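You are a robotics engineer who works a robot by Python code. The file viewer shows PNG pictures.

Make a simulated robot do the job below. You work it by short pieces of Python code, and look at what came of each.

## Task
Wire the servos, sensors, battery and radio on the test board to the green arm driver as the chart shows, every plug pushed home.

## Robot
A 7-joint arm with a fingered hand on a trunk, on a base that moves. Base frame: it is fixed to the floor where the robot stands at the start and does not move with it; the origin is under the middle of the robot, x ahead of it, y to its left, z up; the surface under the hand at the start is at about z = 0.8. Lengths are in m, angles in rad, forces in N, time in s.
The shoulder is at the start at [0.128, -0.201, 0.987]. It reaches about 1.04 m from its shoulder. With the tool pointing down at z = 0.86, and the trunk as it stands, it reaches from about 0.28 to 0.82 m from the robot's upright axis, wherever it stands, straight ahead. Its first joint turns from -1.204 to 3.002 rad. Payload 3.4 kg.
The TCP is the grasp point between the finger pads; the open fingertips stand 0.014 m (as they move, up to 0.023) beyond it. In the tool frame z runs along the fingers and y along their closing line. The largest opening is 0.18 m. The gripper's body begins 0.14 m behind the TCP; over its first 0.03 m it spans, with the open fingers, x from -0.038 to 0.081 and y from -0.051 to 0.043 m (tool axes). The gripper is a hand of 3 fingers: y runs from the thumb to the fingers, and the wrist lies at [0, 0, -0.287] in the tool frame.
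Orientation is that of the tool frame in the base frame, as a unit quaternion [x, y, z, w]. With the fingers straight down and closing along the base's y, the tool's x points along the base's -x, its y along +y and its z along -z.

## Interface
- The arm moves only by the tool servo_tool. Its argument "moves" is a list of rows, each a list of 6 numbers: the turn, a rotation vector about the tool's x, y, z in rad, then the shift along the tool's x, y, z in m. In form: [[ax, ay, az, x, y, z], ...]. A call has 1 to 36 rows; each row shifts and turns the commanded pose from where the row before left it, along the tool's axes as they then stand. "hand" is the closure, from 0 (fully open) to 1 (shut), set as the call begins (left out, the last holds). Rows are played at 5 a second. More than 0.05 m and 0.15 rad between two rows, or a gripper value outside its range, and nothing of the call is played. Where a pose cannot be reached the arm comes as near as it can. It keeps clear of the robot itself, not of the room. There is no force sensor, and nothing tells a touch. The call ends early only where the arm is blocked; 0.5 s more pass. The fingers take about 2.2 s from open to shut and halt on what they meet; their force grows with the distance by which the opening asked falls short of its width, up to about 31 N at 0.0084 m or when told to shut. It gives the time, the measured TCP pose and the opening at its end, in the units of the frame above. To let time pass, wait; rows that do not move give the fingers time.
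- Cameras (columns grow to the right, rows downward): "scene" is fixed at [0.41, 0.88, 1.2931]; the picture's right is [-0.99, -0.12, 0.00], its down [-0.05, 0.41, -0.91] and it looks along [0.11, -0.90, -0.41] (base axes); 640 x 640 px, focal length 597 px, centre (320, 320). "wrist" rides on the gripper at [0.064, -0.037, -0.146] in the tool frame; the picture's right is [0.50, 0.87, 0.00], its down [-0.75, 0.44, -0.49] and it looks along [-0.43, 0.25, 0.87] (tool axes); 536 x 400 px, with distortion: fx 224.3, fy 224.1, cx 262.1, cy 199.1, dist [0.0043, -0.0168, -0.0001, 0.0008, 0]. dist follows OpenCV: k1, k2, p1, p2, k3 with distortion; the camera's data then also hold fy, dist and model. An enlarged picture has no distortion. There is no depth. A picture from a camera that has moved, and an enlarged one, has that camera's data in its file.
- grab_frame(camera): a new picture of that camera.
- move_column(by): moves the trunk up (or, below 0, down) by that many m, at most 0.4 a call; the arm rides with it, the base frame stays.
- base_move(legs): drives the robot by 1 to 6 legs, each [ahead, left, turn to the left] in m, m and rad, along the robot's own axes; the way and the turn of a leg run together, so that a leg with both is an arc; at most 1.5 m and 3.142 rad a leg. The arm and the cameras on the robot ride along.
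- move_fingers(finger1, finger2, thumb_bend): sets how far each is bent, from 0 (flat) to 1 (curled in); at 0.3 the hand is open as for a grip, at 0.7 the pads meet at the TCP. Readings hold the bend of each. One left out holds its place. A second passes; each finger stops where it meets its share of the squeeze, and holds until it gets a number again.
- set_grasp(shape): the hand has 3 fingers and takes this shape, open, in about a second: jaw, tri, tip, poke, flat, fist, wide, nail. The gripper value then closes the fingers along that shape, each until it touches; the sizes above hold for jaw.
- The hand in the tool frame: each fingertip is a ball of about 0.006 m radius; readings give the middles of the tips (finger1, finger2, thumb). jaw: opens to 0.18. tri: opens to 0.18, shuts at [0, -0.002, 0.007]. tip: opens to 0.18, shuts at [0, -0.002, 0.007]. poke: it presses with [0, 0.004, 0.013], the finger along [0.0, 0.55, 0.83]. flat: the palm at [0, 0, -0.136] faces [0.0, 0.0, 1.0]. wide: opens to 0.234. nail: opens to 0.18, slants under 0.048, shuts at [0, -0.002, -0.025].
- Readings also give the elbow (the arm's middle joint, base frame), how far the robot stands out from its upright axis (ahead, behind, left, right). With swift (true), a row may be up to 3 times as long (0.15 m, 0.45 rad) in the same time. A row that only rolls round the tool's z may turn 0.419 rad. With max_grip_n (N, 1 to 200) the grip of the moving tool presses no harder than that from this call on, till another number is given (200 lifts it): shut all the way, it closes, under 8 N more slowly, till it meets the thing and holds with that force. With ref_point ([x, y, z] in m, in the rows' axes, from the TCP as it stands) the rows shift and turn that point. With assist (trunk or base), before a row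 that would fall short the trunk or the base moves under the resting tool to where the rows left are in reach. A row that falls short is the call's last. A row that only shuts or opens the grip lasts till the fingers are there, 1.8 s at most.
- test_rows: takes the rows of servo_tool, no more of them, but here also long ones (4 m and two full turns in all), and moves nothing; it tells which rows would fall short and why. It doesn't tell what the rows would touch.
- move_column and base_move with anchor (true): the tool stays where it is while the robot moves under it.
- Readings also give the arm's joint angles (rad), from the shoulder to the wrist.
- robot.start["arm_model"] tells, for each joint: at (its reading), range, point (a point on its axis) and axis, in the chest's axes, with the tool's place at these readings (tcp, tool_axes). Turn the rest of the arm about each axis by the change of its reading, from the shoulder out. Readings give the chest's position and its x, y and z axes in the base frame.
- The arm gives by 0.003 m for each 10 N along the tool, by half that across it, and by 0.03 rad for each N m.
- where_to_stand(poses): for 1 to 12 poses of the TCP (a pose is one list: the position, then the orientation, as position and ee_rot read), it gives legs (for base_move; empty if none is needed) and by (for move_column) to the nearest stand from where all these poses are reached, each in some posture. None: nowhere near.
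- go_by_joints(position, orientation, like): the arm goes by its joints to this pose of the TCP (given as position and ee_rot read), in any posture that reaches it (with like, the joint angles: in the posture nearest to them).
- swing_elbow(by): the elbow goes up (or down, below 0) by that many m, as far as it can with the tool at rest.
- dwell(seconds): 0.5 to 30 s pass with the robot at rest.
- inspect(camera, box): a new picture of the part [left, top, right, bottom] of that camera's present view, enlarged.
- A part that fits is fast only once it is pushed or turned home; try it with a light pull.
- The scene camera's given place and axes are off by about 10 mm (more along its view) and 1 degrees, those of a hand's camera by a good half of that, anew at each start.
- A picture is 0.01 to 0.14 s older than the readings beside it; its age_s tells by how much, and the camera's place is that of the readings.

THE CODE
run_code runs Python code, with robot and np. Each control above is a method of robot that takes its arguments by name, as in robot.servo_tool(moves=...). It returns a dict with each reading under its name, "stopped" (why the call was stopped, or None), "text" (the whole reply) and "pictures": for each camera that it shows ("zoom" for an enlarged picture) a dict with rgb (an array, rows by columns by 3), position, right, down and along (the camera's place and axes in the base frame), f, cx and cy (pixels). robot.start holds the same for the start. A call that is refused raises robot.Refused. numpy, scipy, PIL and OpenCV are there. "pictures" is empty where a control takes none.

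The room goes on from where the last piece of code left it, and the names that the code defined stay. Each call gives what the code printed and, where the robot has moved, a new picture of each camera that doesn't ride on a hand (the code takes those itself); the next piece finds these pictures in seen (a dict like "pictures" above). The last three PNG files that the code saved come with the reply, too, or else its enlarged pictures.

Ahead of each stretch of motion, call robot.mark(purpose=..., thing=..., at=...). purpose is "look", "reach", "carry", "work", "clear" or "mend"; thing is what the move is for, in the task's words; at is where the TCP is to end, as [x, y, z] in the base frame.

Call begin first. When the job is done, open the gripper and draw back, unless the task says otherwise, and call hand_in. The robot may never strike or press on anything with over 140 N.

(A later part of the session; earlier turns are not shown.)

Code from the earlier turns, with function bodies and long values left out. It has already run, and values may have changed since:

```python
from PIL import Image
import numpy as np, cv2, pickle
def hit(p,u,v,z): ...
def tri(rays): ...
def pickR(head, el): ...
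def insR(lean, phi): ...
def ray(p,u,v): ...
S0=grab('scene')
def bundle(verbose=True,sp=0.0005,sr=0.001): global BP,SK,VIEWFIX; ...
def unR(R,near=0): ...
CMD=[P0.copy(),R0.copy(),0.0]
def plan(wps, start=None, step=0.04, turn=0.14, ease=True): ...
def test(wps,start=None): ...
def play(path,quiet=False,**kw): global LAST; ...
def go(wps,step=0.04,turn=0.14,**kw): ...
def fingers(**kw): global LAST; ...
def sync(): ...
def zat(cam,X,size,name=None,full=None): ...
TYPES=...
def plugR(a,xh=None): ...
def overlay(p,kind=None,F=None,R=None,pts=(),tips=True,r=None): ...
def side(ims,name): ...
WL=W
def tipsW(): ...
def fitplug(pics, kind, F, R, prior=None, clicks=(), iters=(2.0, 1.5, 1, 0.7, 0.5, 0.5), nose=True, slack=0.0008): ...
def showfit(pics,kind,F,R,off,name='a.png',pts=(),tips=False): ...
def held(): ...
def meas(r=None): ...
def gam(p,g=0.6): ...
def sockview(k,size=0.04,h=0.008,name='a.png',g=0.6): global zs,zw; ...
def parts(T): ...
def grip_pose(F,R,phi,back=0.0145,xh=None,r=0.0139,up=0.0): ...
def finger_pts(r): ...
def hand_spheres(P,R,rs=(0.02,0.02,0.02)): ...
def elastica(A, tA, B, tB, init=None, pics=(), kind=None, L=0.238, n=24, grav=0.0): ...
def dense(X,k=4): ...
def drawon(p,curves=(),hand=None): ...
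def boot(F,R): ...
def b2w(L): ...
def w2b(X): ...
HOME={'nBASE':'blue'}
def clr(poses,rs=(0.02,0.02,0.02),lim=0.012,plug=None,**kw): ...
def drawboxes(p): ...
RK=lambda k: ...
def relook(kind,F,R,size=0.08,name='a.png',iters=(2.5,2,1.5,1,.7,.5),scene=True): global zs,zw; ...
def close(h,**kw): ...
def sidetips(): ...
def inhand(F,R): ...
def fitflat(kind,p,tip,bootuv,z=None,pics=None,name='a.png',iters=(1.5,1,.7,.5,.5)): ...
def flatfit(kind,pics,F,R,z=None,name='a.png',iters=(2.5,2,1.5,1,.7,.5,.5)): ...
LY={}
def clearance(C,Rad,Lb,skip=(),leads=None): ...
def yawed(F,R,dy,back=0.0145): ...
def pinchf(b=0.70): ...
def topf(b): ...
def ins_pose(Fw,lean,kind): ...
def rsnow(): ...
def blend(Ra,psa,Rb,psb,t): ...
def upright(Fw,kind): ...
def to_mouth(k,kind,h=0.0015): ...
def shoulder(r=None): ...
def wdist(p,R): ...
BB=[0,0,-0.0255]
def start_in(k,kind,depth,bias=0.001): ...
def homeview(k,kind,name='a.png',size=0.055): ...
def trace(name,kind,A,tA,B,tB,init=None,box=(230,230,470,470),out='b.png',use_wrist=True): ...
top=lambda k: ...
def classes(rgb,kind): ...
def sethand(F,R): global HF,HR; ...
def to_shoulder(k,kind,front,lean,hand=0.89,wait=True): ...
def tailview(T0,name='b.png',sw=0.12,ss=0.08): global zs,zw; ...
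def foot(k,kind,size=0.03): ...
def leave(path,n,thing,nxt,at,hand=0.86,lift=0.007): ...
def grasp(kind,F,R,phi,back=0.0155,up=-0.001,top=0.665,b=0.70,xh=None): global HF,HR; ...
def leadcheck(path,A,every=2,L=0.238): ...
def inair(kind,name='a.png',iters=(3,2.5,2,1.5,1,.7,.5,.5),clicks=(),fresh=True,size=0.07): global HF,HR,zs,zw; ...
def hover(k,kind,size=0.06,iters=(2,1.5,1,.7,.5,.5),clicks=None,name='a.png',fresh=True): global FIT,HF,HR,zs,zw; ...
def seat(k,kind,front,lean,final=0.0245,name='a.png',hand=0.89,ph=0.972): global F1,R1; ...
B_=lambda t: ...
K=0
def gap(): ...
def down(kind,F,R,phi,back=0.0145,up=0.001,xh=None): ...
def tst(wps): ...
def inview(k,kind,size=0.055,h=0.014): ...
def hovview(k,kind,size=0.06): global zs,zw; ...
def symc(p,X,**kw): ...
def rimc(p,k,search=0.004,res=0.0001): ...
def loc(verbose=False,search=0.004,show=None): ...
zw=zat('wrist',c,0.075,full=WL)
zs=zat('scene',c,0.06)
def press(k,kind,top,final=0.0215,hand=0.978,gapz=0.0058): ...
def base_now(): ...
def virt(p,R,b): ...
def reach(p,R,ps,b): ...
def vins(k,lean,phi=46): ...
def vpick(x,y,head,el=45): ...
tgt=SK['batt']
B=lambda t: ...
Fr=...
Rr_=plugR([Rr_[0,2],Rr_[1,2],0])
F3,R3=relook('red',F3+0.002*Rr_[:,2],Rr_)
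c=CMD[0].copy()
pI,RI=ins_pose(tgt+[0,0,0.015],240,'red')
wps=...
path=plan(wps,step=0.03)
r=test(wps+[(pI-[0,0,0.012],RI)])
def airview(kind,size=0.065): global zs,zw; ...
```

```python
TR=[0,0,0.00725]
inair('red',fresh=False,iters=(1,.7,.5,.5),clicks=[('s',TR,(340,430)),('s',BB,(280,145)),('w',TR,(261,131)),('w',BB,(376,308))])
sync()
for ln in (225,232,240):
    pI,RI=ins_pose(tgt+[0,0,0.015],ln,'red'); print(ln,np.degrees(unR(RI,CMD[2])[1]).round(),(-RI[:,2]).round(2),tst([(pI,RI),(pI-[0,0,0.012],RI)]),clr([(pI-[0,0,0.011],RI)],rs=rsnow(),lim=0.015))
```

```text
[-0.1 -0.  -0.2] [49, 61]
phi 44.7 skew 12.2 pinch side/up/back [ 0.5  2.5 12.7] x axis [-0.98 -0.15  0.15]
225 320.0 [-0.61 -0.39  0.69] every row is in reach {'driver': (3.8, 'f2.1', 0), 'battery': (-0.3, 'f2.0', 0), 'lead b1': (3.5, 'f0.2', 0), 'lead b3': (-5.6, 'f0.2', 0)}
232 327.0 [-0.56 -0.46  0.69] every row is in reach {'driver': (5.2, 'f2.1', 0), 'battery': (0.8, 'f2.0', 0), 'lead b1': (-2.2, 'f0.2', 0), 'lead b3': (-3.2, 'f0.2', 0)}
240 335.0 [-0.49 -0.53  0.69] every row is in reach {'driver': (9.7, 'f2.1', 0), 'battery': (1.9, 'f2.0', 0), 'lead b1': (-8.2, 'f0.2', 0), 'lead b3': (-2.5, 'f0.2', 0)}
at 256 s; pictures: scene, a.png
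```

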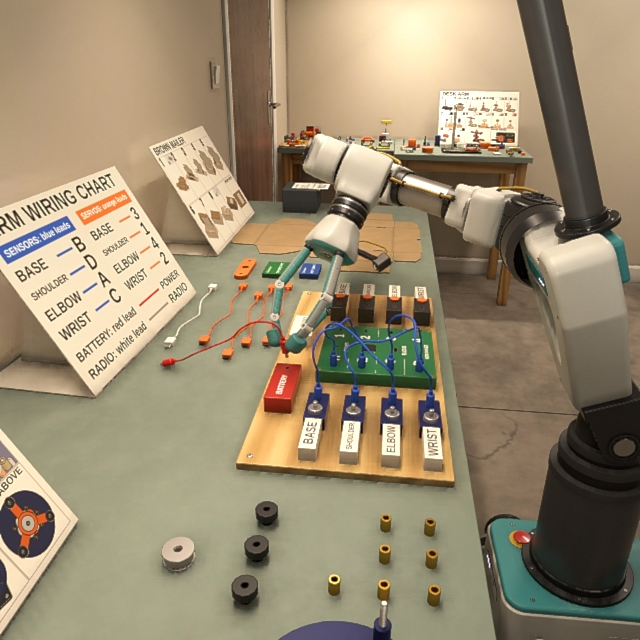

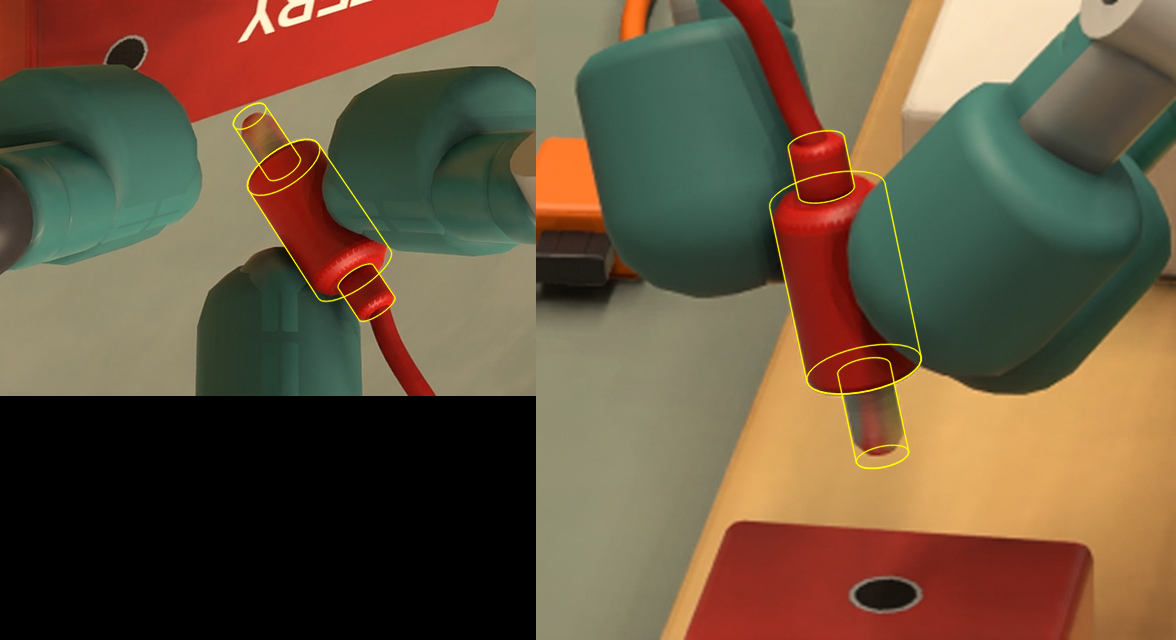

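```python
pI,RI=ins_pose(tgt+[0,0,0.0145],240,'red'); go([(pI+[0,0,0.005],RI),(pI,RI)],step=0.008,turn=0.08); hovview('batt','red')
```

```text
t 257.8 stop None p [0.5299 0.0709 0.8695] err mm [ 1.3 -1.4 -0.2] (read [ 0.4 -0.4 -0.1] ) mrad [ 4.3 -2.3  2.5] q [ 2.08  0.71 -1.33  2.33 -1.87  1.19 -2.55]
   bend [0.66, 0.67, 0.65] tips [[12.8, 7.6, 10.5], [-7.6, 5.7, 12.7], [-0.4, -17.7, 6.7]]
  n 3 true err mm [ 0.  -0.   0.2] front above [-0.   0.  14.7]
tip [0.  0.1 4.7] top leans [-0.1 -0.2]
at 258 s; pictures: scene, a.png
```

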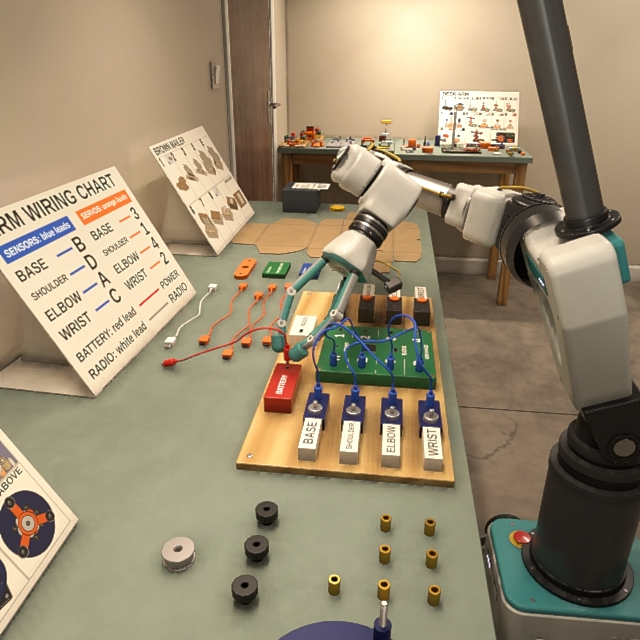

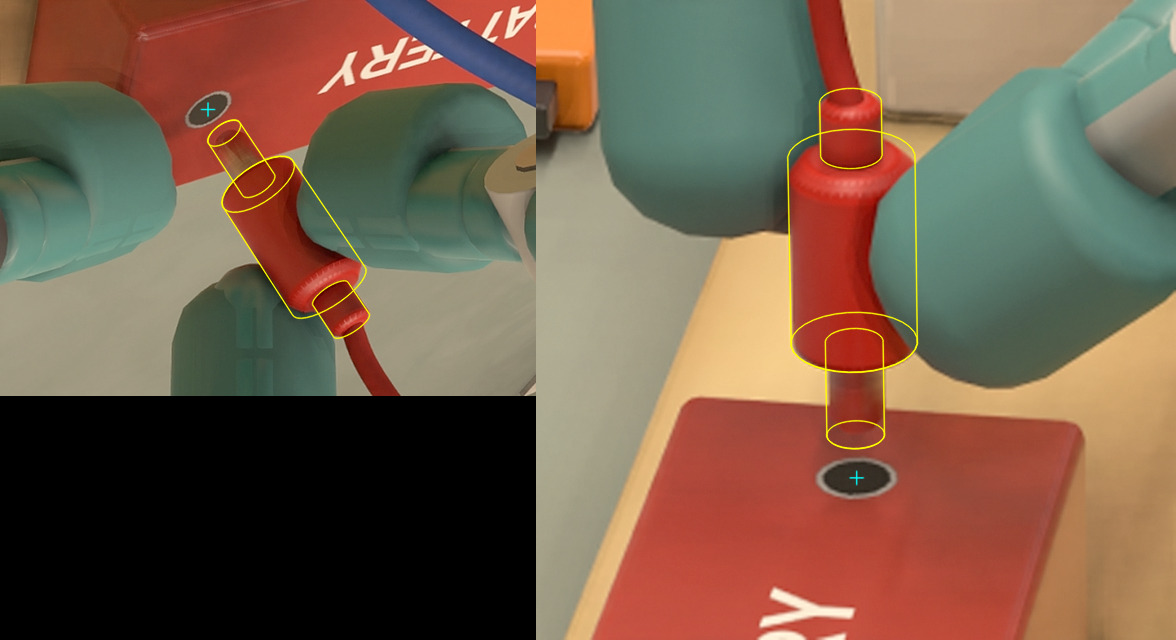

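```python
robot.mark(purpose='work',thing='red lead plug into the battery',at=(CMD[0]+[0,0,-0.0115]).tolist())
start_in('batt','red',0.007,bias=0.0003); inview('batt','red')
```

```text
t 259.0 stop None p [0.5291 0.0694 0.8576] err mm [ 0.7 -2.5 -0.6] (read [ 0.  -1.3 -0.2] ) mrad [ 2.1 -0.3 -2.2] q [ 2.06  0.72 -1.34  2.34 -1.9   1.18 -2.54]
   bend [0.66, 0.67, 0.65] tips [[11.4, 8.8, 10.9], [-7.7, 6.7, 13.9], [-0.4, -17.7, 6.7]]
  n 2 true err mm [-0.2 -1.7 -0.2] front above [-0.4 -1.9  2.8]
front [-0.4 -1.9  2.8]
at 259 s; pictures: scene, a.png
```

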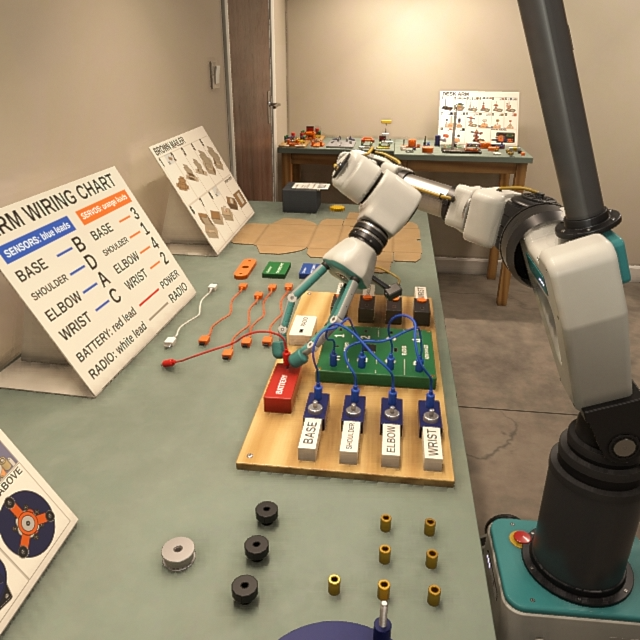

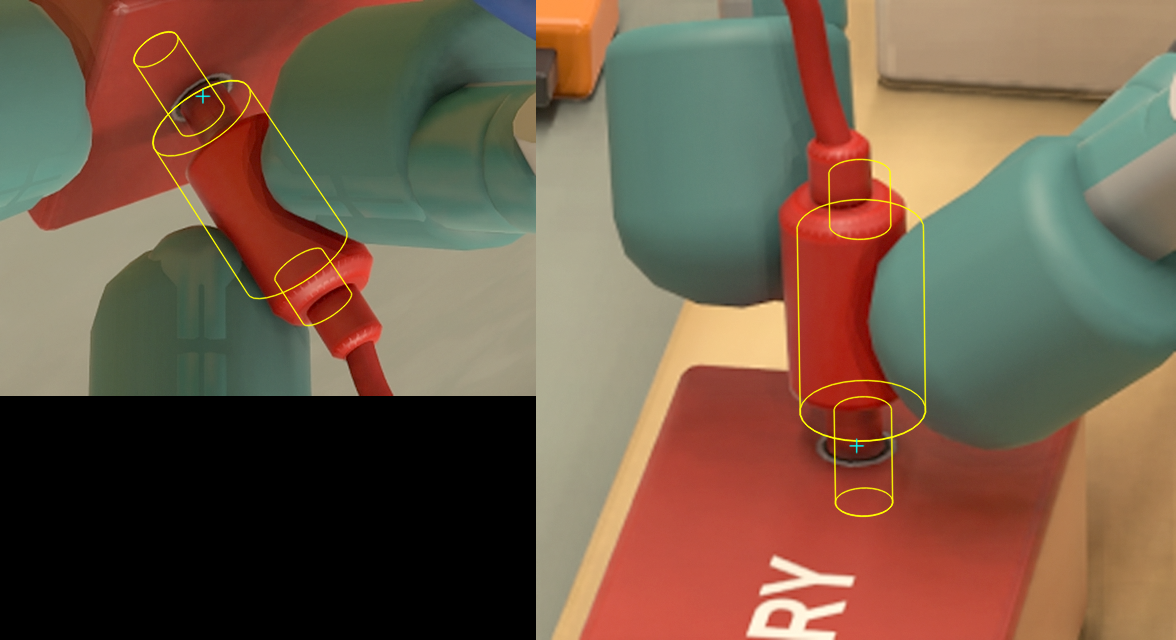

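```python
def inhole(k,kind,front,clicks=(),iters=(1,.7,.5,.5),R=None,name='a.png'):
    def pr(F,R):
        m=F+R[:,2]*(SK[k][2]-F[2])/R[2,2]; return (m-SK[k])[:2]/0.0003
    cl=[(dict(w=zw,s=zs)[c],L,uv) for c,L,uv in clicks]
    R=plugR([0,0,-1],[-np.sin(BP[2]),np.cos(BP[2]),0]) if R is None else R
    F1,R1,off,n=fitplug([zw,zs],kind,SK[k]+[0,0,front],R,prior=pr,iters=iters,slack=0.0003,nose=False,clicks=cl)
    x=R1[:,0]; yaw=(np.degrees(np.arctan2(x[1],x[0])-np.pi/2-BP[2])+90)%180-90
    print('front',np.round((F1-SK[k])*1e3,1),'top leans deg',np.round(-np.degrees(R1[:2,2]),1),'yaw',round(yaw,1),n,np.round(off*1e3,1))
    side([overlay(gam(zw),kind,F1,R1,tips=False),overlay(gam(zs),kind,F1+off,R1,tips=False)],name); return F1,R1
F1,R1=inhole('batt','red',0.0065,clicks=[('s',BB,(302,146)),('w',BB,(358,340))]); _=inhand(F1,R1); print(np.round((tipsW()-SK['batt'])*1e3,1))
```

```text
front [ 0.3 -0.1  6.7] top leans deg [ 2.3 -0.1] yaw 0.0 [40, 40] [-0.   0.  -0.1]
phi 46.1 skew 14.2 pinch side/up/back [-0.5  3.1  9.2] x axis [0.47 0.69 0.55]
[[ -9.7   2.   15.7]
 [  7.4  -7.3  16.2]
 [ -7.8 -24.3   2.7]]
at 259 s; pictures: a.png
```

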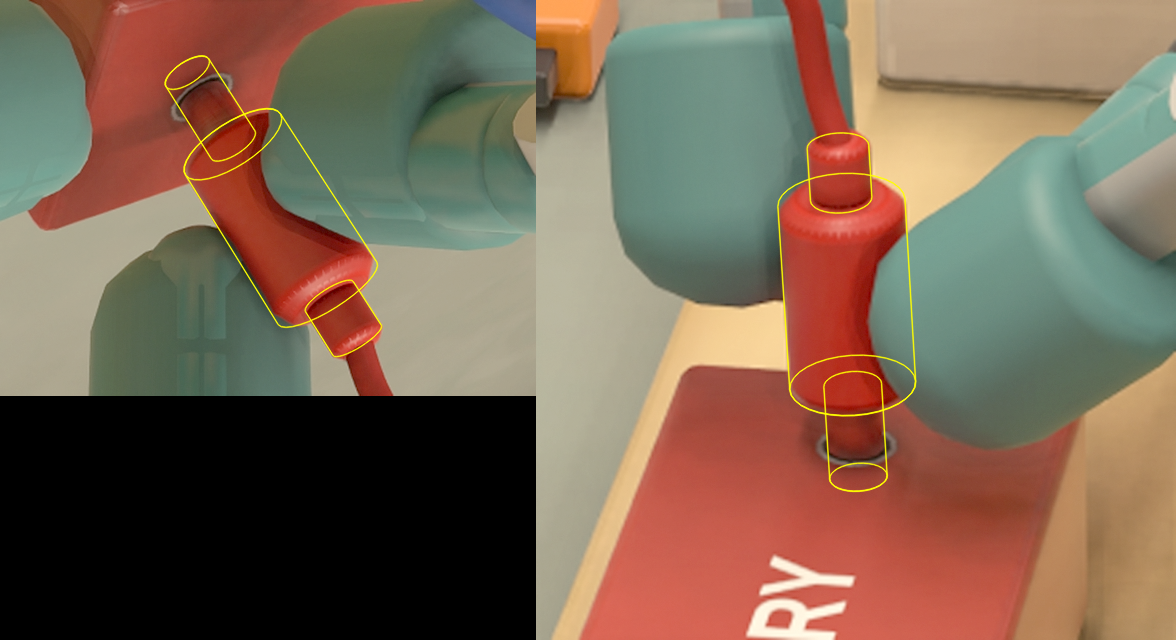

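```python
robot.mark(purpose='work',thing='press red plug home in the battery',at=(SK['batt']+[0,0,0.03]).tolist())
def to_shoulder(k,kind,front,lean,hand=0.89,wait=True,gapz=0.0065):
    T=TYPES[kind]; sh=front+T['L']; c=CMD[0].copy(); R0_=CMD[1].copy(); ps=CMD[2]
    Rv=insR(lean,0)@RK(K); Rm,pm=blend(R0_,ps,Rv,ps,0.5); V=RK(K).T
    wps=[(c+[0,0,0.008],R0_),(SK[k]+[0,0,sh+0.005]-Rm@V@np.array([0,0.004,0.007]),Rm),(SK[k]+[0,0,sh+gapz+0.007],Rv)]
    play([(c+[0,0,0.002],R0_,ps)]+plan(wps,step=0.01,ease=False),hand=hand)
to_shoulder('batt','red',0.0067,195); loc(); sockview('batt',size=0.06,h=0.016); F1,R1=inhole('batt','red',0.0067)
```

```text
t 262.0 stop None p [0.536  0.0841 0.8792] err mm [ 0.3 -1.7  0.6] (read [ 1.  -0.5 -1.8] ) mrad [-4.7 -6.2 -6.6] q [ 2.23  0.24 -1.47  1.57 -1.3   1.74 -2.03]
   bend [0.66, 0.65, 0.66] tips [[14.3, 8.4, 7.6], [-13.6, 7.8, 7.0], [0.2, -16.6, 6.7]]
  n 6 true err mm [ 0.1 -1.2 -0.9] front above [-1.5  2.8 17. ]
front [ 0.1 -0.4  6.3] top leans deg [ 0.2 -3.9] yaw -0.0 [14, 51] [0.2 0.  0. ]
at 262 s; pictures: scene, a.png
```

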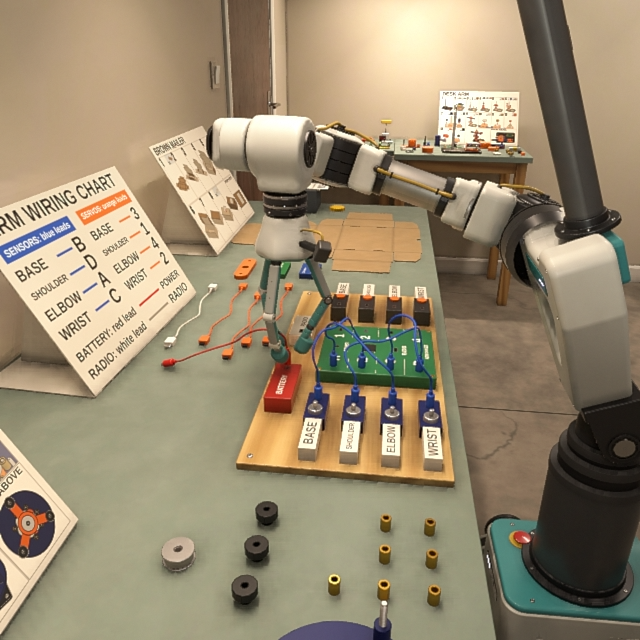

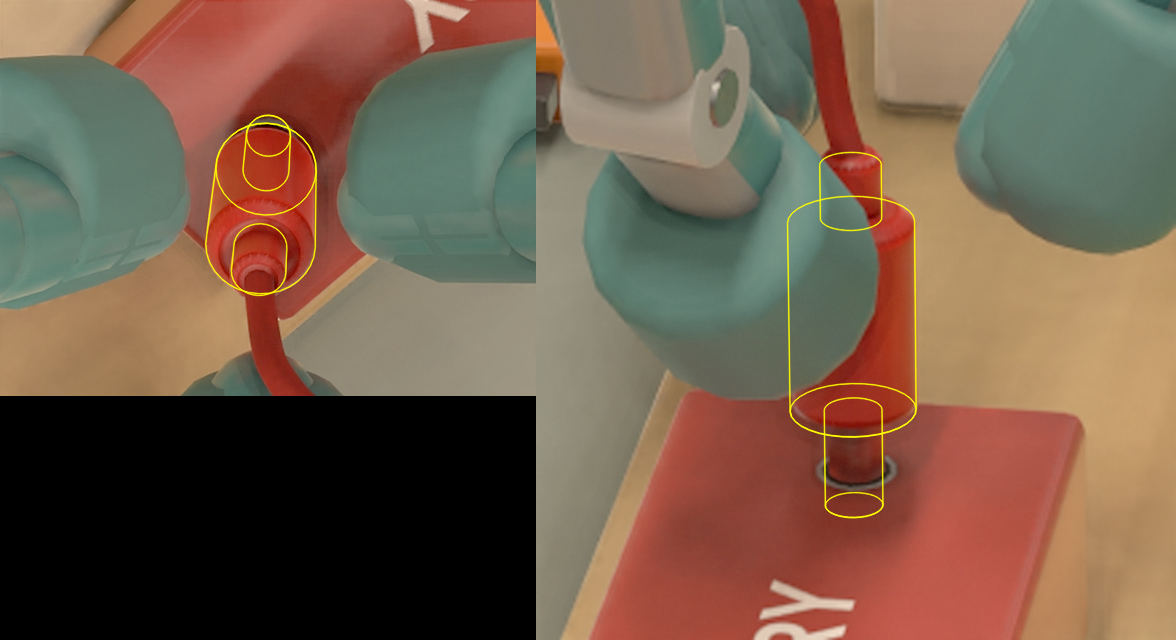

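```python
def finish(k,kind,top,**kw):
    press(k,kind,top,**kw); HOME[k]=kind; loc(); print('tcp over socket',np.round((meas()[0]-SK[k])*1e3,1)); homeview(k,kind); Image.fromarray(foot(k,kind)).save('c.png')
finish('batt','red',F1-0.02*R1[:,2]+[0,0.0004,0.0006],final=0.0215,hand=0.978)
```

```text
t 264.5 stop None p [0.5342 0.085  0.8671] err mm [-1.4 -0.7  7.2] (read [-0.3 -0.1  6.5] ) mrad [ 0.9 -2.5 -1.7] q [ 2.22  0.24 -1.49  1.59 -1.3   1.71 -2.02]
   bend [0.7, 0.69, 0.69] tips [[6.2, 3.6, 6.4], [-6.1, 5.0, 5.4], [0.4, -6.2, 6.3]]
  n 5 true err mm [-1.2  0.7  6.6] front above [-2.8  4.6  5.8]
tcp over socket [-1.2  0.6 28.1]
at 264 s; pictures: scene, a.png, c.png
```

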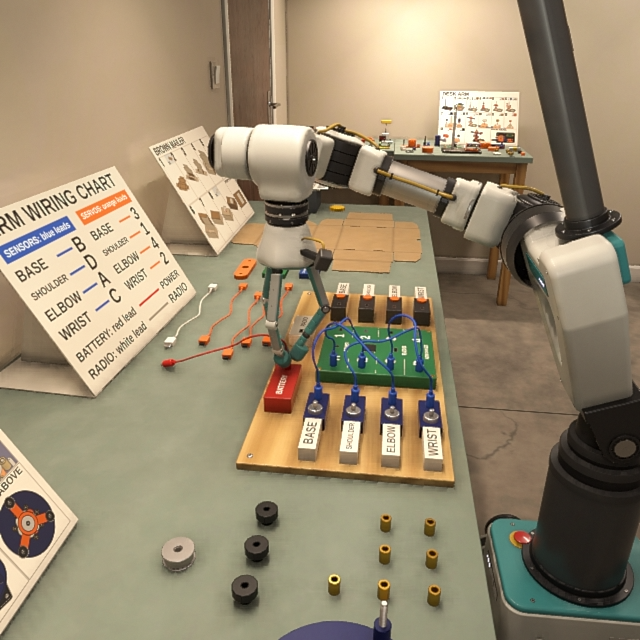

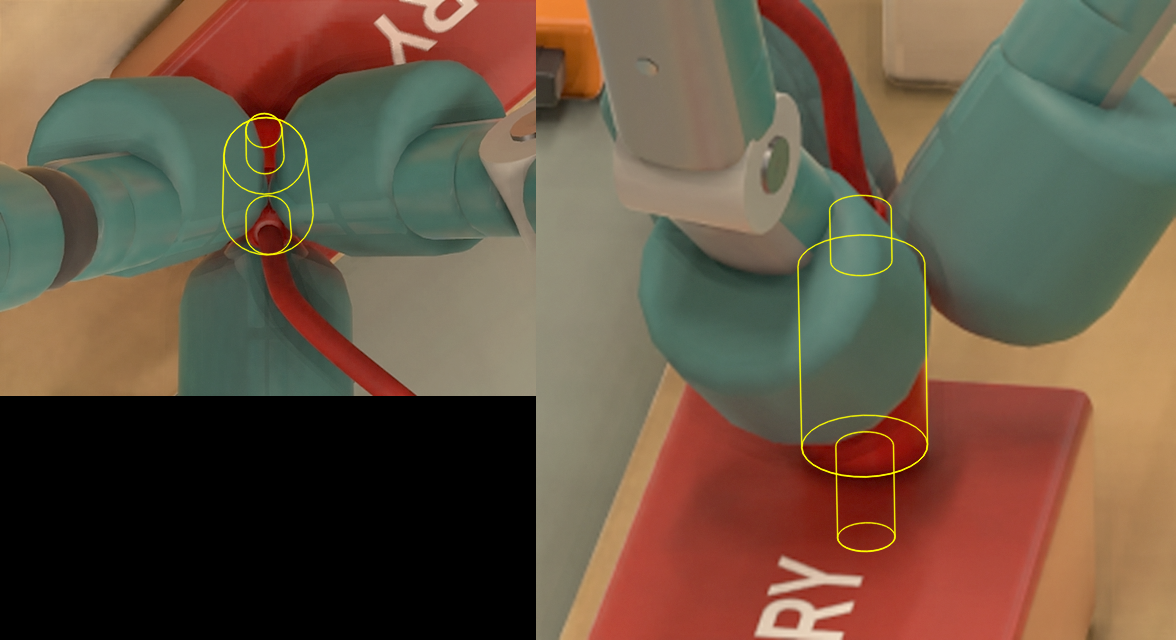

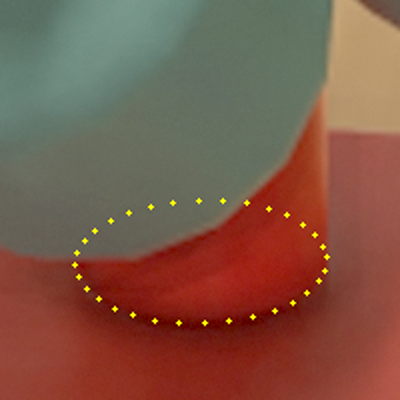

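```python
LY.pop('rn',None); T0=hit(S0,168,362,0.809); print(T0); tailview(T0,'b.png',sw=0.1,ss=0.07)
```

```text
[0.7431 0.0361 0.809 ]
at 264 s; pictures: b.png
```

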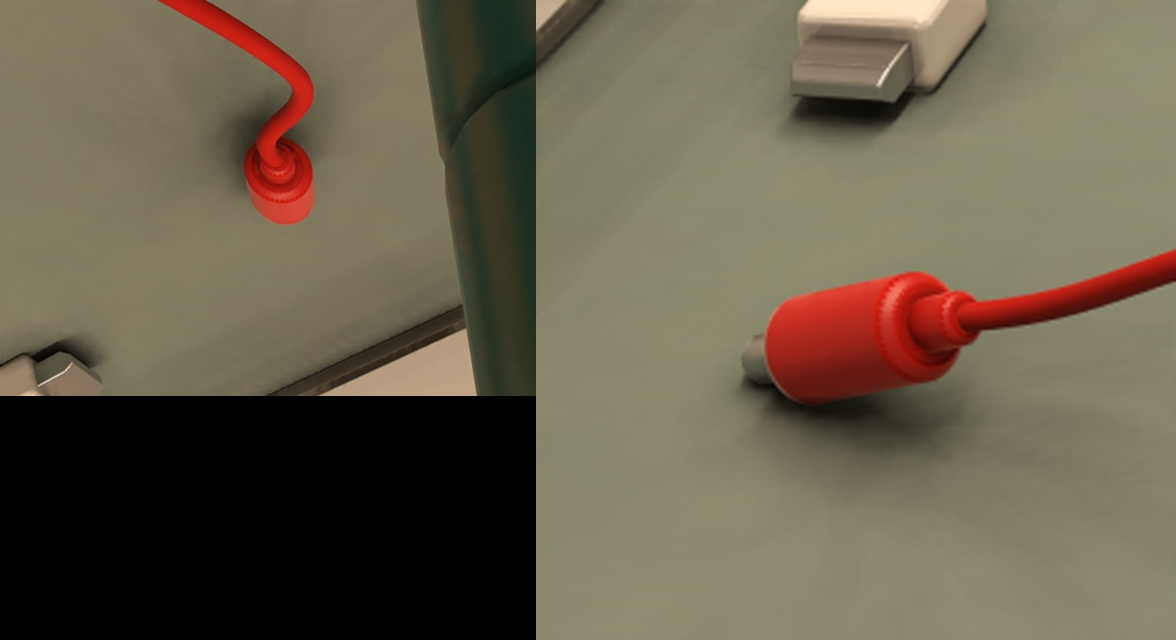

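```python
cl=[(zs,TR,(229,360)),(zs,BB,(426,316)),(zw,BB,(275,163))]
Bt,e=tri([ray(zs,426,316),ray(zw,275,163)]); a0=np.array([0.85,-0.38,-0.33]); a0/=np.linalg.norm(a0)
F2,R2,off,n=fitplug([zw,zs],'red',Bt+0.0255*a0,plugR(a0),clicks=cl,iters=(1.5,1,.7,.5,.5),slack=0.0004); showfit([zw,zs],'red',F2,R2,off,'a.png')
a=R2[:,2]; print(F2,np.degrees(np.arctan2(a[1],a[0])),np.degrees(-np.arcsin(a[2])),off,n)
pG,RG=grip_pose(F2,R2,42,back=0.0158,r=0.0139); psG=np.degrees(unR(RG,1.0)[1]); print(psG,clr([(pG,RG)],rs=(0.019,0.019,0.019),lim=0.03))
HF,HR=RG.T@(F2-pG),RG.T@R2
for ln in (-100,-90,-75,-60):
    p_,R_=ins_pose(SK['POWER']+[0,0,0.004],ln,'red'); print(ln,round(wdist(p_,R_),3),clr([(p_,R_)],rs=(0.012,0.012,0.0174),lim=0.015),test([(pG+[0,0,0.05],RG,psG),(p_+[0,0,0.05],R_,ln+90),(p_,R_,ln+90)])[1][:100])
```

```text
[0.7489 0.0371 0.8054] -23.157734473790196 24.742403866543324 [-0.0003 -0.0001 -0.0001] [47, 86]
66.84226552620981 {'table': (4.8, 'f0.0', 0)}
-100 0.311 {'driver': (-2.7, 'f2.0', 0)} every row is in reach
-90 0.345 {'driver': (-2.7, 'f2.0', 0)} every row is in reach
-75 0.396 {'driver': (-2.7, 'f2.0', 0)} every row is in reach
-60 0.444 {'driver': (-2.7, 'f2.0', 0), 'radiobox': (14.4, 'f2.1', 0)} every row is in reach
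at 264 s; pictures: scene, a.png
```

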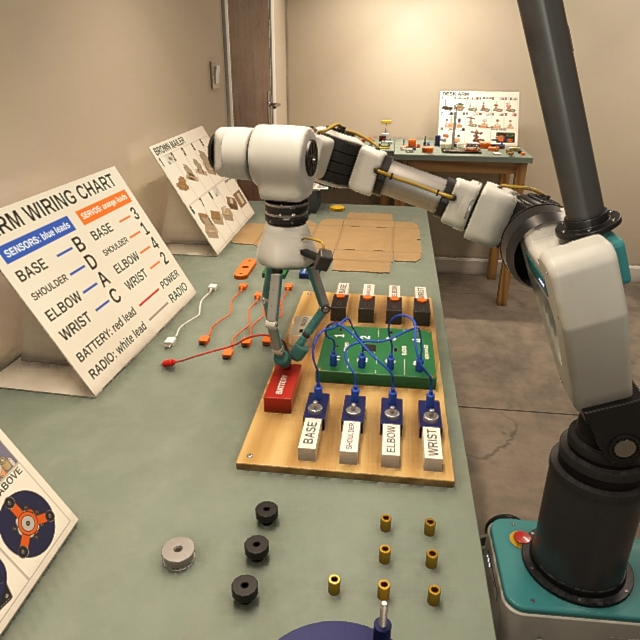

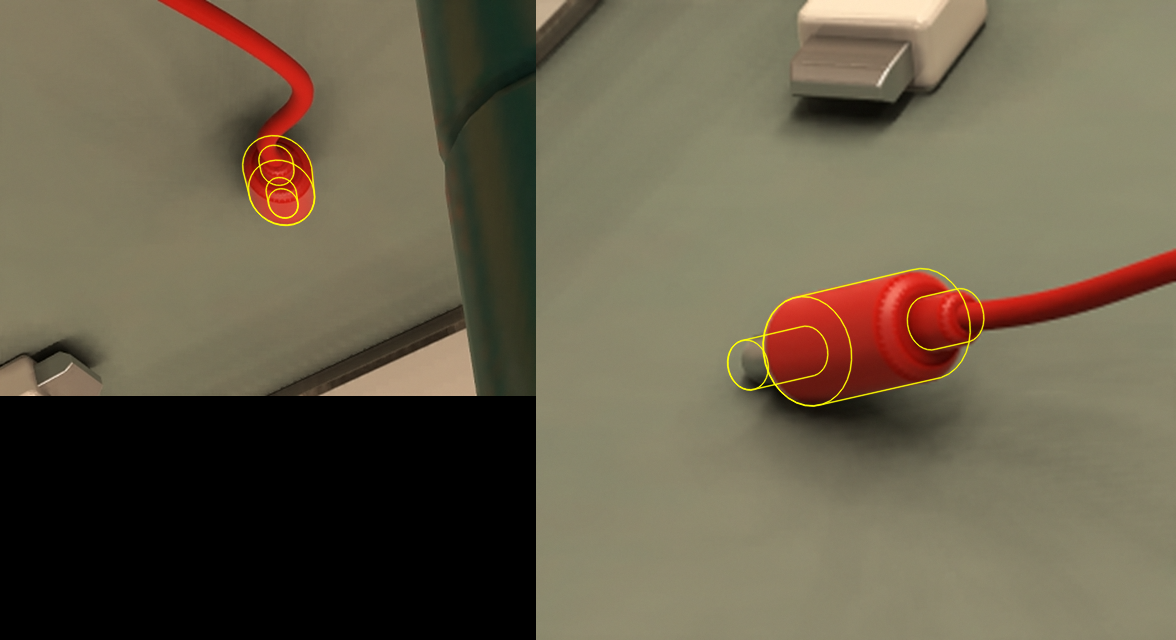

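```python
tgt=SK['POWER']
pG,RG=grip_pose(F2,R2,33,back=0.0158,r=0.0139); psG=np.degrees(unR(RG,1.0)[1]); print(clr([(pG,RG)],rs=(0.019,0.019,0.019),lim=0.03))
c=meas()[0]; B=lambda t:blend(CMD[1],CMD[2],RG,np.radians(psG),t)
wps=[(c+[-0.002,0,0.045],CMD[1]),(np.array([0.58,0.075,0.945]),*B(0.2)),(np.array([0.705,0.055,0.895]),*B(0.9)),(pG+[0,0,0.02],RG,psG)]
path=plan(wps,start=(c+[0,0,0.006],CMD[1],CMD[2]),turn=0.148); r=test(wps); print(len(path),r); print(clr(path[1:],rs=(0.019,0.019,0.019),lim=0.015))
if 'every row' in r[1]:
    leave(path,3,'red plug in the battery','other plug of the red lead',pG,hand=0.865,lift=0.011)
    F2,R2=relook('red',F2,R2,iters=(4,3,2.5,2,1.5,1,.7,.5))
    Image.fromarray(foot('batt','red')).save('c.png')
```

```text
{'table': (4.5, 'f0.0', 0)}
29 (11, 'every row is in reach')
{}
t 271.7 stop None p [0.7379 0.0422 0.8415] err mm [ 0.3  0.3 -0.2] (read [1.8 0.8 1.1] ) mrad [-1.6  4.   3.3] q [ 2.5   0.12 -1.98  1.41 -1.54  1.38  1.63]
   bend [0.65, 0.65, 0.65] tips [[15.6, 10.4, 6.6], [-16.0, 9.3, 8.2], [0.2, -18.4, 8.3]]
no landmarks
  n 0 true err mm [ 0.3  0.3 -0.2] front above [284.4  39.6  -6.9]
F [0.7493 0.0374 0.8049] moved [ 0.4  0.3 -0.5] head -23.9 pitch down 24.1 x [0.4049 0.9144 0.0004] off [ 0.3 -0.1  0.3] [47, 37]
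at 272 s; pictures: scene, a.png, c.png
```

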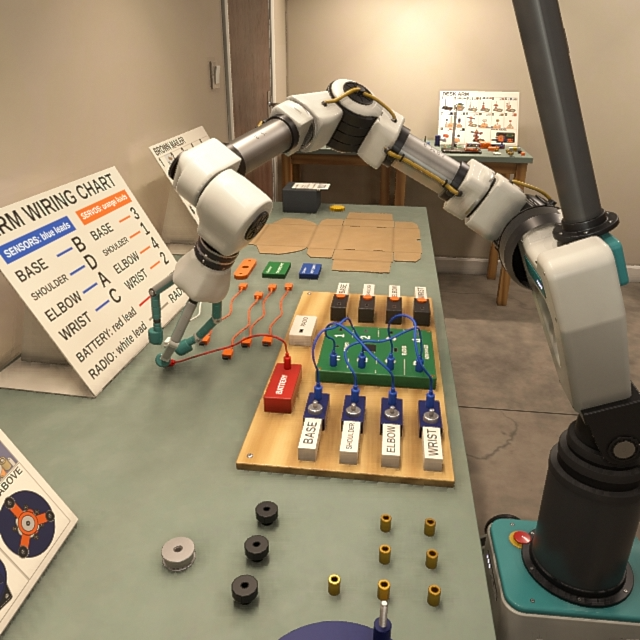

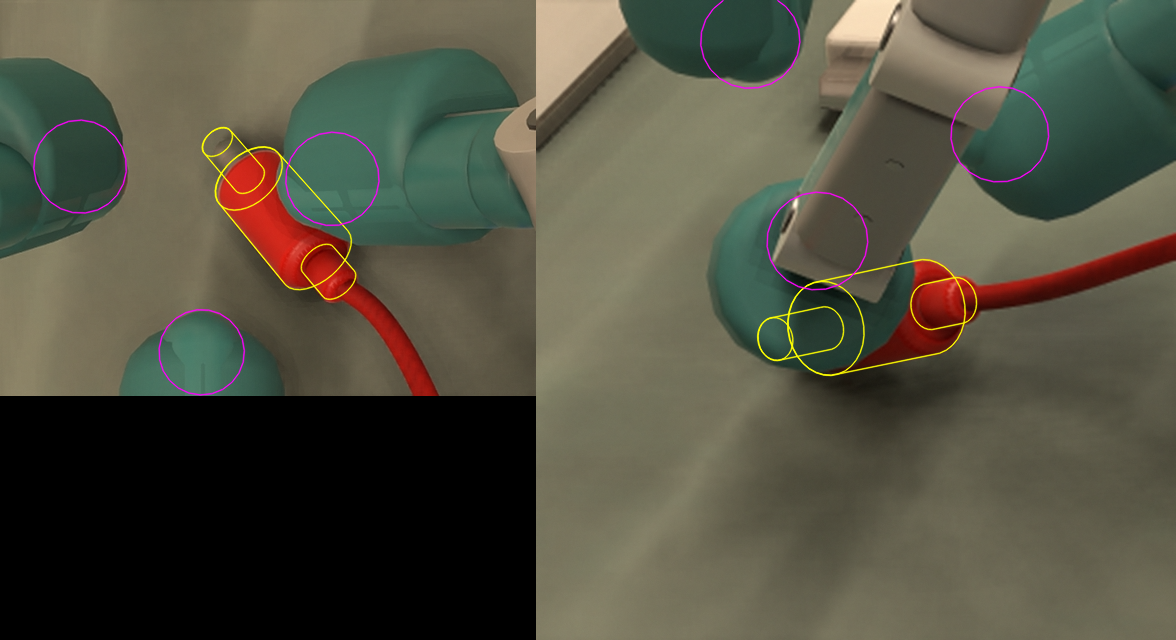

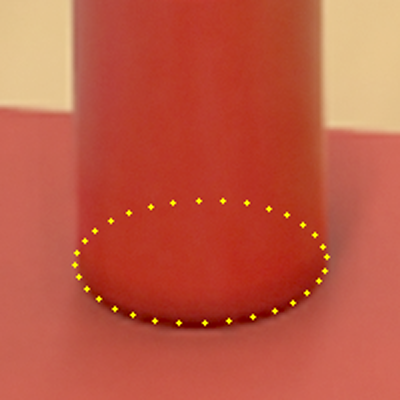

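```python
grasp('red',F2,R2,33,back=0.0158,up=0.0,top=0.663); print(gap())
```

```text
t 274.1 stop None p [0.7369 0.0433 0.8201] err mm [-1.   0.9 -0.9] (read [1.  1.1 0.8] ) mrad [ 8.   1.6 -5.5] q [ 2.47  0.1  -2.01  1.43 -1.57  1.35  1.69]
   bend [0.68, 0.69, 0.66] tips [[8.9, 2.4, 7.3], [-8.9, 2.2, 7.5], [-0.2, -15.5, 7.7]]
no landmarks
  n 0 true err mm [-1.   0.9 -0.9] front above [283.5  40.5 -28.2]
F [0.7499 0.0354 0.802 ] moved [-1.1 -1.2 -2.1] head -49.0 pitch down 49.4 x [ 0.5803  0.7927 -0.1866] off [0.3 0.  0.1] [15, 8]
phi 5.4 skew 16.2 pinch side/up/back [ 4.4  1.3 16.2] x axis [-0.96 -0.07  0.27]
0.017802247049178932
at 274 s; pictures: scene, a.png
```

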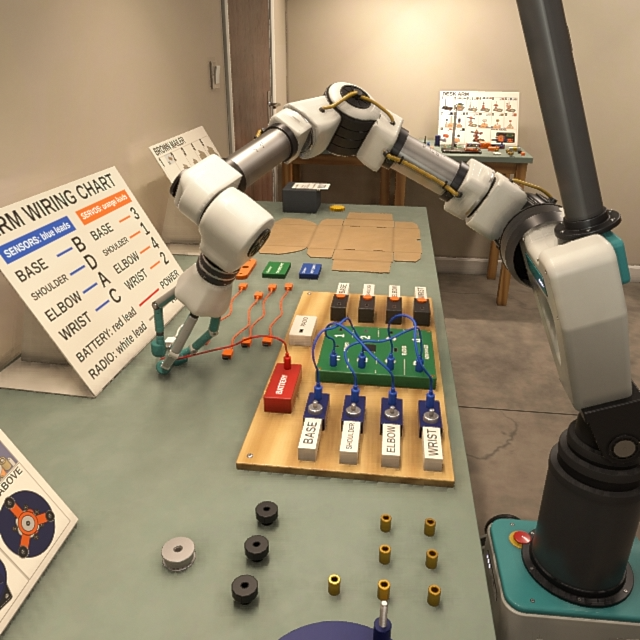

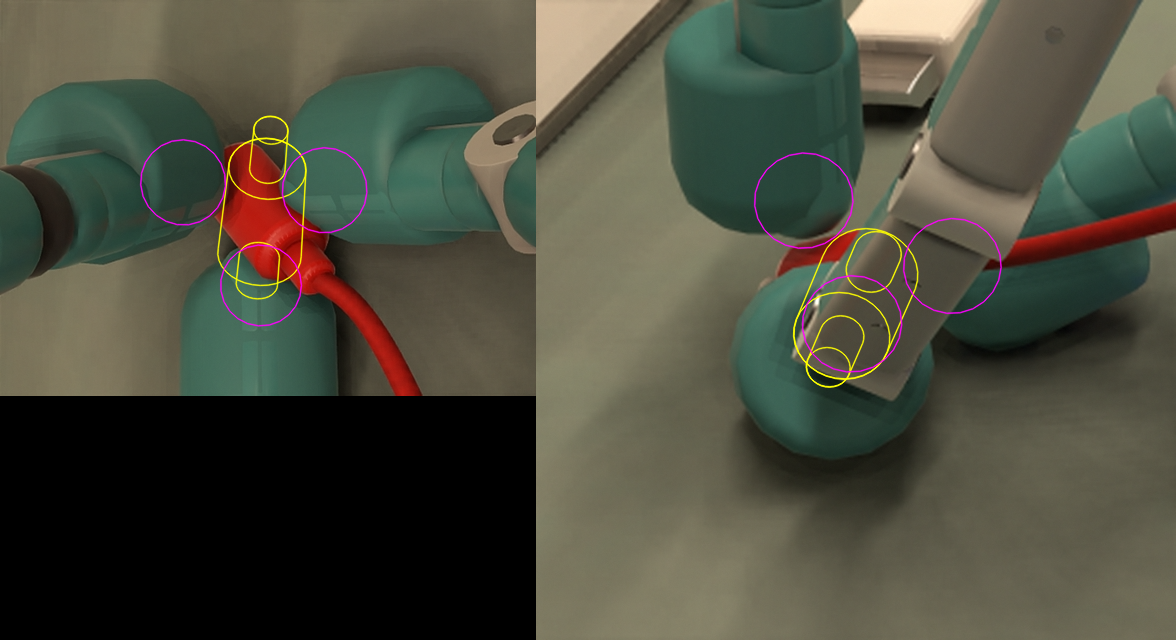

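```python
c=tipsW()[:2].mean(0)+0.005*R2[:,2]; zw=zat('wrist',c,0.05,full=WL); zs=zat('scene',c,0.055); side([gam(zw,0.7)['rgb'],gam(zs,0.7)['rgb']],'a.png')
```

```text
at 274 s; pictures: a.png
```

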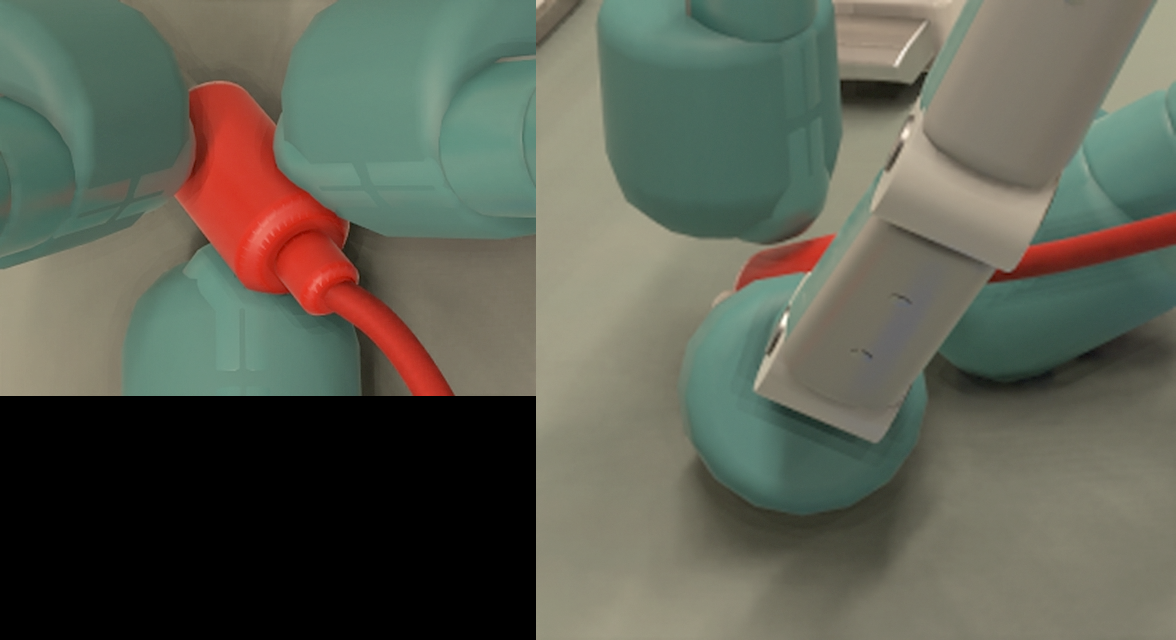

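```python
cl=[(zw,BB,(334,289)),(zs,TR,(207,323))]
F3,R3,off,n=fitplug([zw,zs],'red',F2+[0.001,0,0.005],R2,clicks=cl,iters=(1,.7,.5,.5),slack=0.0006); showfit([zw,zs],'red',F3,R3,off,'a.png',tips=True); print(off,n); HF,HR=inhand(F3,R3)
t=tipsW(); d=t-F3; print('tips: along',np.round(-d@R3[:,2]*1e3,1),'radial',np.round(np.linalg.norm(np.cross(d,R3[:,2]),axis=1)*1e3,1))
```

```text
[ 0.0005  0.0002 -0.    ] [32, 23]
phi 30.7 skew -2.3 pinch side/up/back [-1.1 -3.3 13.9] x axis [-1.    0.03 -0.03]
tips: along [14.4 13.4  4.5] radial [ 8.7 10.4 11.8]
at 274 s; pictures: a.png
```

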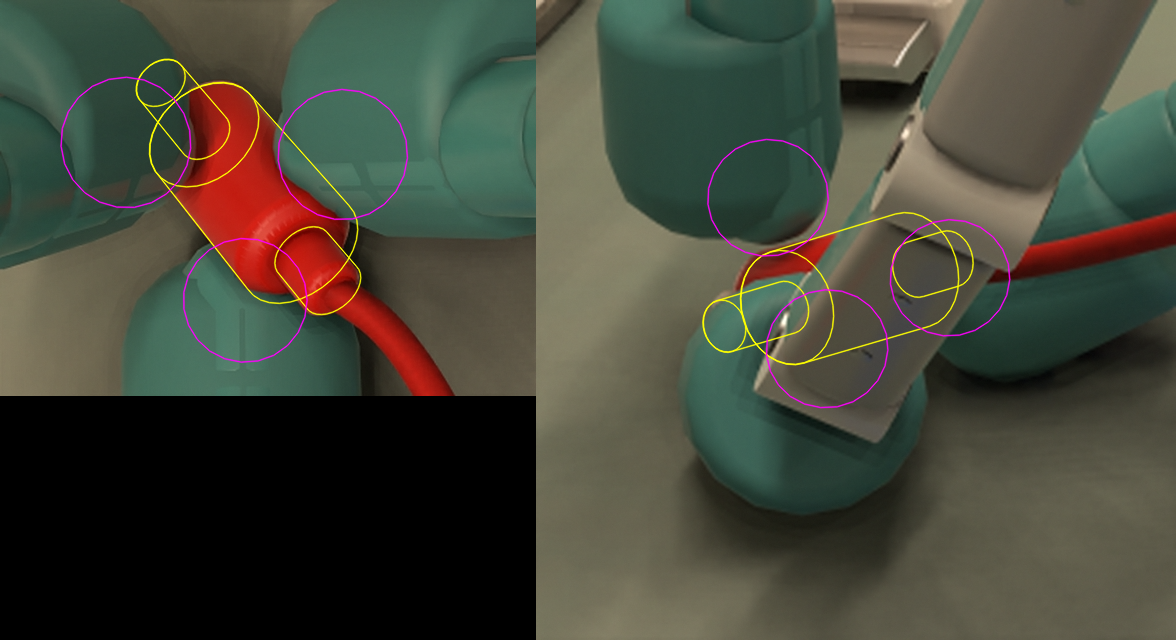

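```python
sync(); pI,RI=ins_pose(tgt+[0,0,0.015],-85,'red'); c=CMD[0].copy(); R0_=CMD[1].copy(); ps0=CMD[2]
B=lambda t:blend(R0_,ps0,RI,np.radians(5),t)
wps=[(c+[-0.008,0,0.03],R0_),(np.array([0.64,0.012,0.905]),*B(0.25)),(np.array([0.53,-0.018,0.92]),*B(0.68)),(pI+[0.002,-0.002,0.018],RI,5)]
path=plan(wps,step=0.03); r=test(wps+[(pI-[0,0,0.012],RI)]); print(len(path),r); print(clr(path[2:],rs=rsnow(),plug='red',lim=0.02)); print(leadcheck(path,top('batt')))
if 'every row' in r[1]:
    robot.mark(purpose='carry',thing='red lead plug to the POWER socket',at=pI.tolist())
    play(path[:3])
    if gap()>0.0155: play(path[3:]); airview('red')
```

```text
14 (5, 'every row is in reach')
{}
['0.184/r64/16f0.0', '0.148/r50/17f0.0', '0.121/r42/17f0.0', '0.114/r43/17f0.0', '0.118/r45/17f0.0', '0.118/r47/17f0.0', '0.117/r48/17f0.0']
t 275.3 stop None p [0.7001 0.0324 0.8799] err mm [ 1.3 -1.8  0.2] (read [ 0.2 -1.2  1.1] ) mrad [-4.3 -3.9  2.1] q [ 2.56  0.19 -1.93  1.52 -1.48  1.41  1.73]
   bend [0.68, 0.68, 0.66] tips [[9.2, 4.5, 7.6], [-8.9, 4.1, 8.3], [-0.2, -15.5, 7.7]]
t 278.1 stop None p [ 0.4677 -0.0081  0.8866] err mm [-1.1 -1.2  0.1] (read [-0.3 -2.   1.5] ) mrad [-4.6 -2.5 -3.9] q [ 2.47  0.9  -1.82  2.08 -0.91  1.13  2.57]
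   bend [0.68, 0.68, 0.66] tips [[9.2, 4.5, 7.6], [-9.2, 2.9, 7.9], [-0.2, -15.5, 7.7]]
  n 3 true err mm [-1.4 -0.7  0.7] front above [ 0.7 -2.8 33.7]
gap 18.5
at 278 s; pictures: scene, a.png
```

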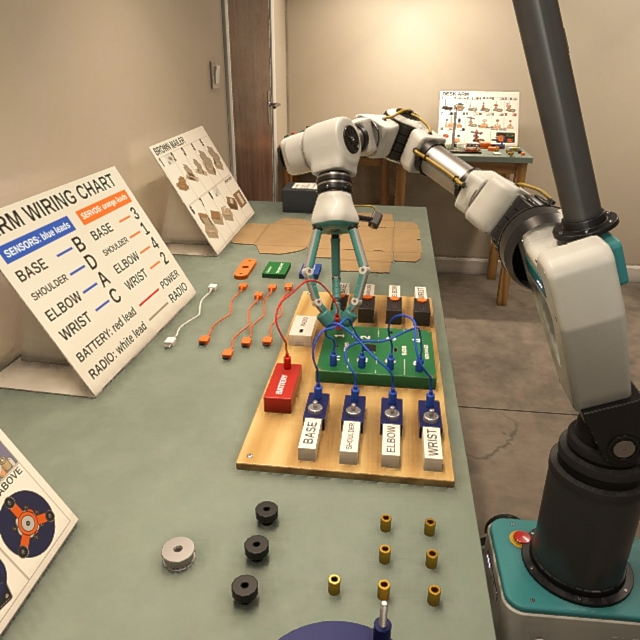

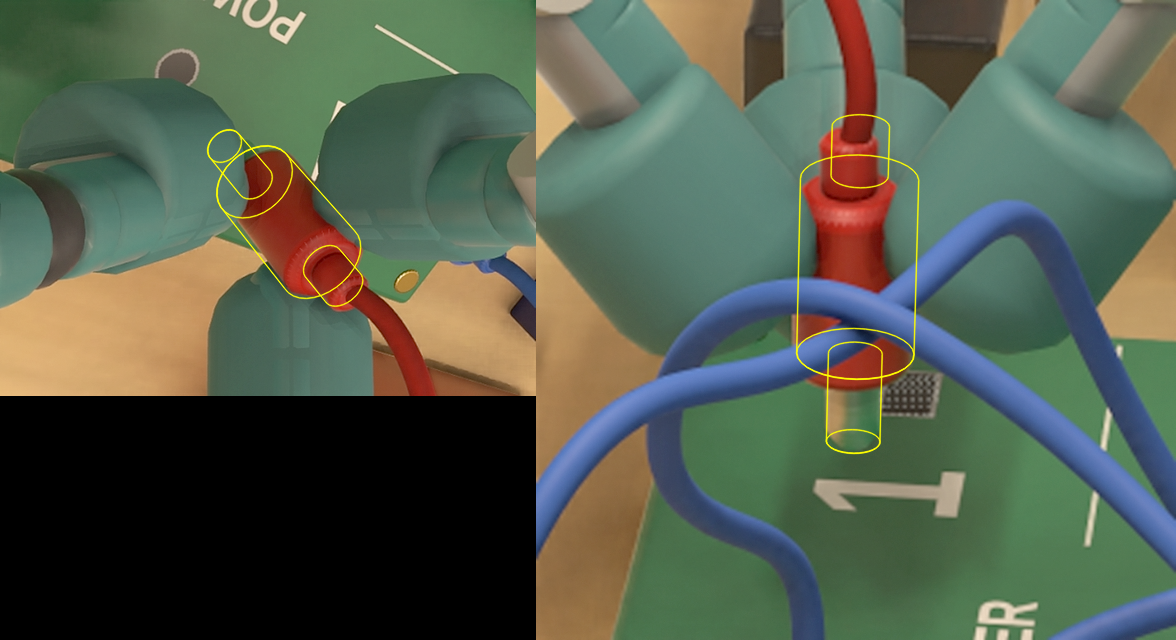

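```python
def pinfit(kind,clicks,iters=(1,.7,.5,.5),name='b.png'):
    global HF,HR
    F,R=held(); cl=[(dict(w=zw,s=zs)[c],L,uv) for c,L,uv in clicks]
    F,R,off,n=fitplug([zw,zs],kind,F,R,iters=iters,slack=0.0003,clicks=cl); print(np.round(off*1e3,1),n); HF,HR=inhand(F+0.5*off,R); showfit([zw,zs],kind,F,R,off,name)
pinfit('red',[('s',TR,(318,424)),('s',BB,(314,141)),('w',BB,(346,293))])
sync(); pI,RI=ins_pose(tgt+[0,0,0.0145],-85,'red'); go([(pI,RI)],step=0.01); hovview('POWER','red')
```

```text
[ 0.2 -0.1  0.1] [27, 30]
phi 33.2 skew -0.2 pinch side/up/back [-0.3 -3.4 15.2] x axis [-1.    0.01  0.  ]
t 279.2 stop None p [ 0.4679 -0.0061  0.8674] err mm [ 1.9  0.4 -1.1] (read [ 3.   0.4 -0.2] ) mrad [-0.4 -0.7  2. ] q [ 2.42  0.94 -1.83  2.12 -0.96  1.05  2.53]
   bend [0.68, 0.68, 0.66] tips [[9.2, 4.5, 7.6], [-9.2, 2.9, 7.9], [-0.2, -15.5, 7.7]]
  n 3 true err mm [ 1.4  0.5 -0.3] front above [ 1.4  0.5 14.2]
tip [1.4 0.5 4.2] top leans [ 0. -0.]
at 279 s; pictures: scene, b.png, a.png
```

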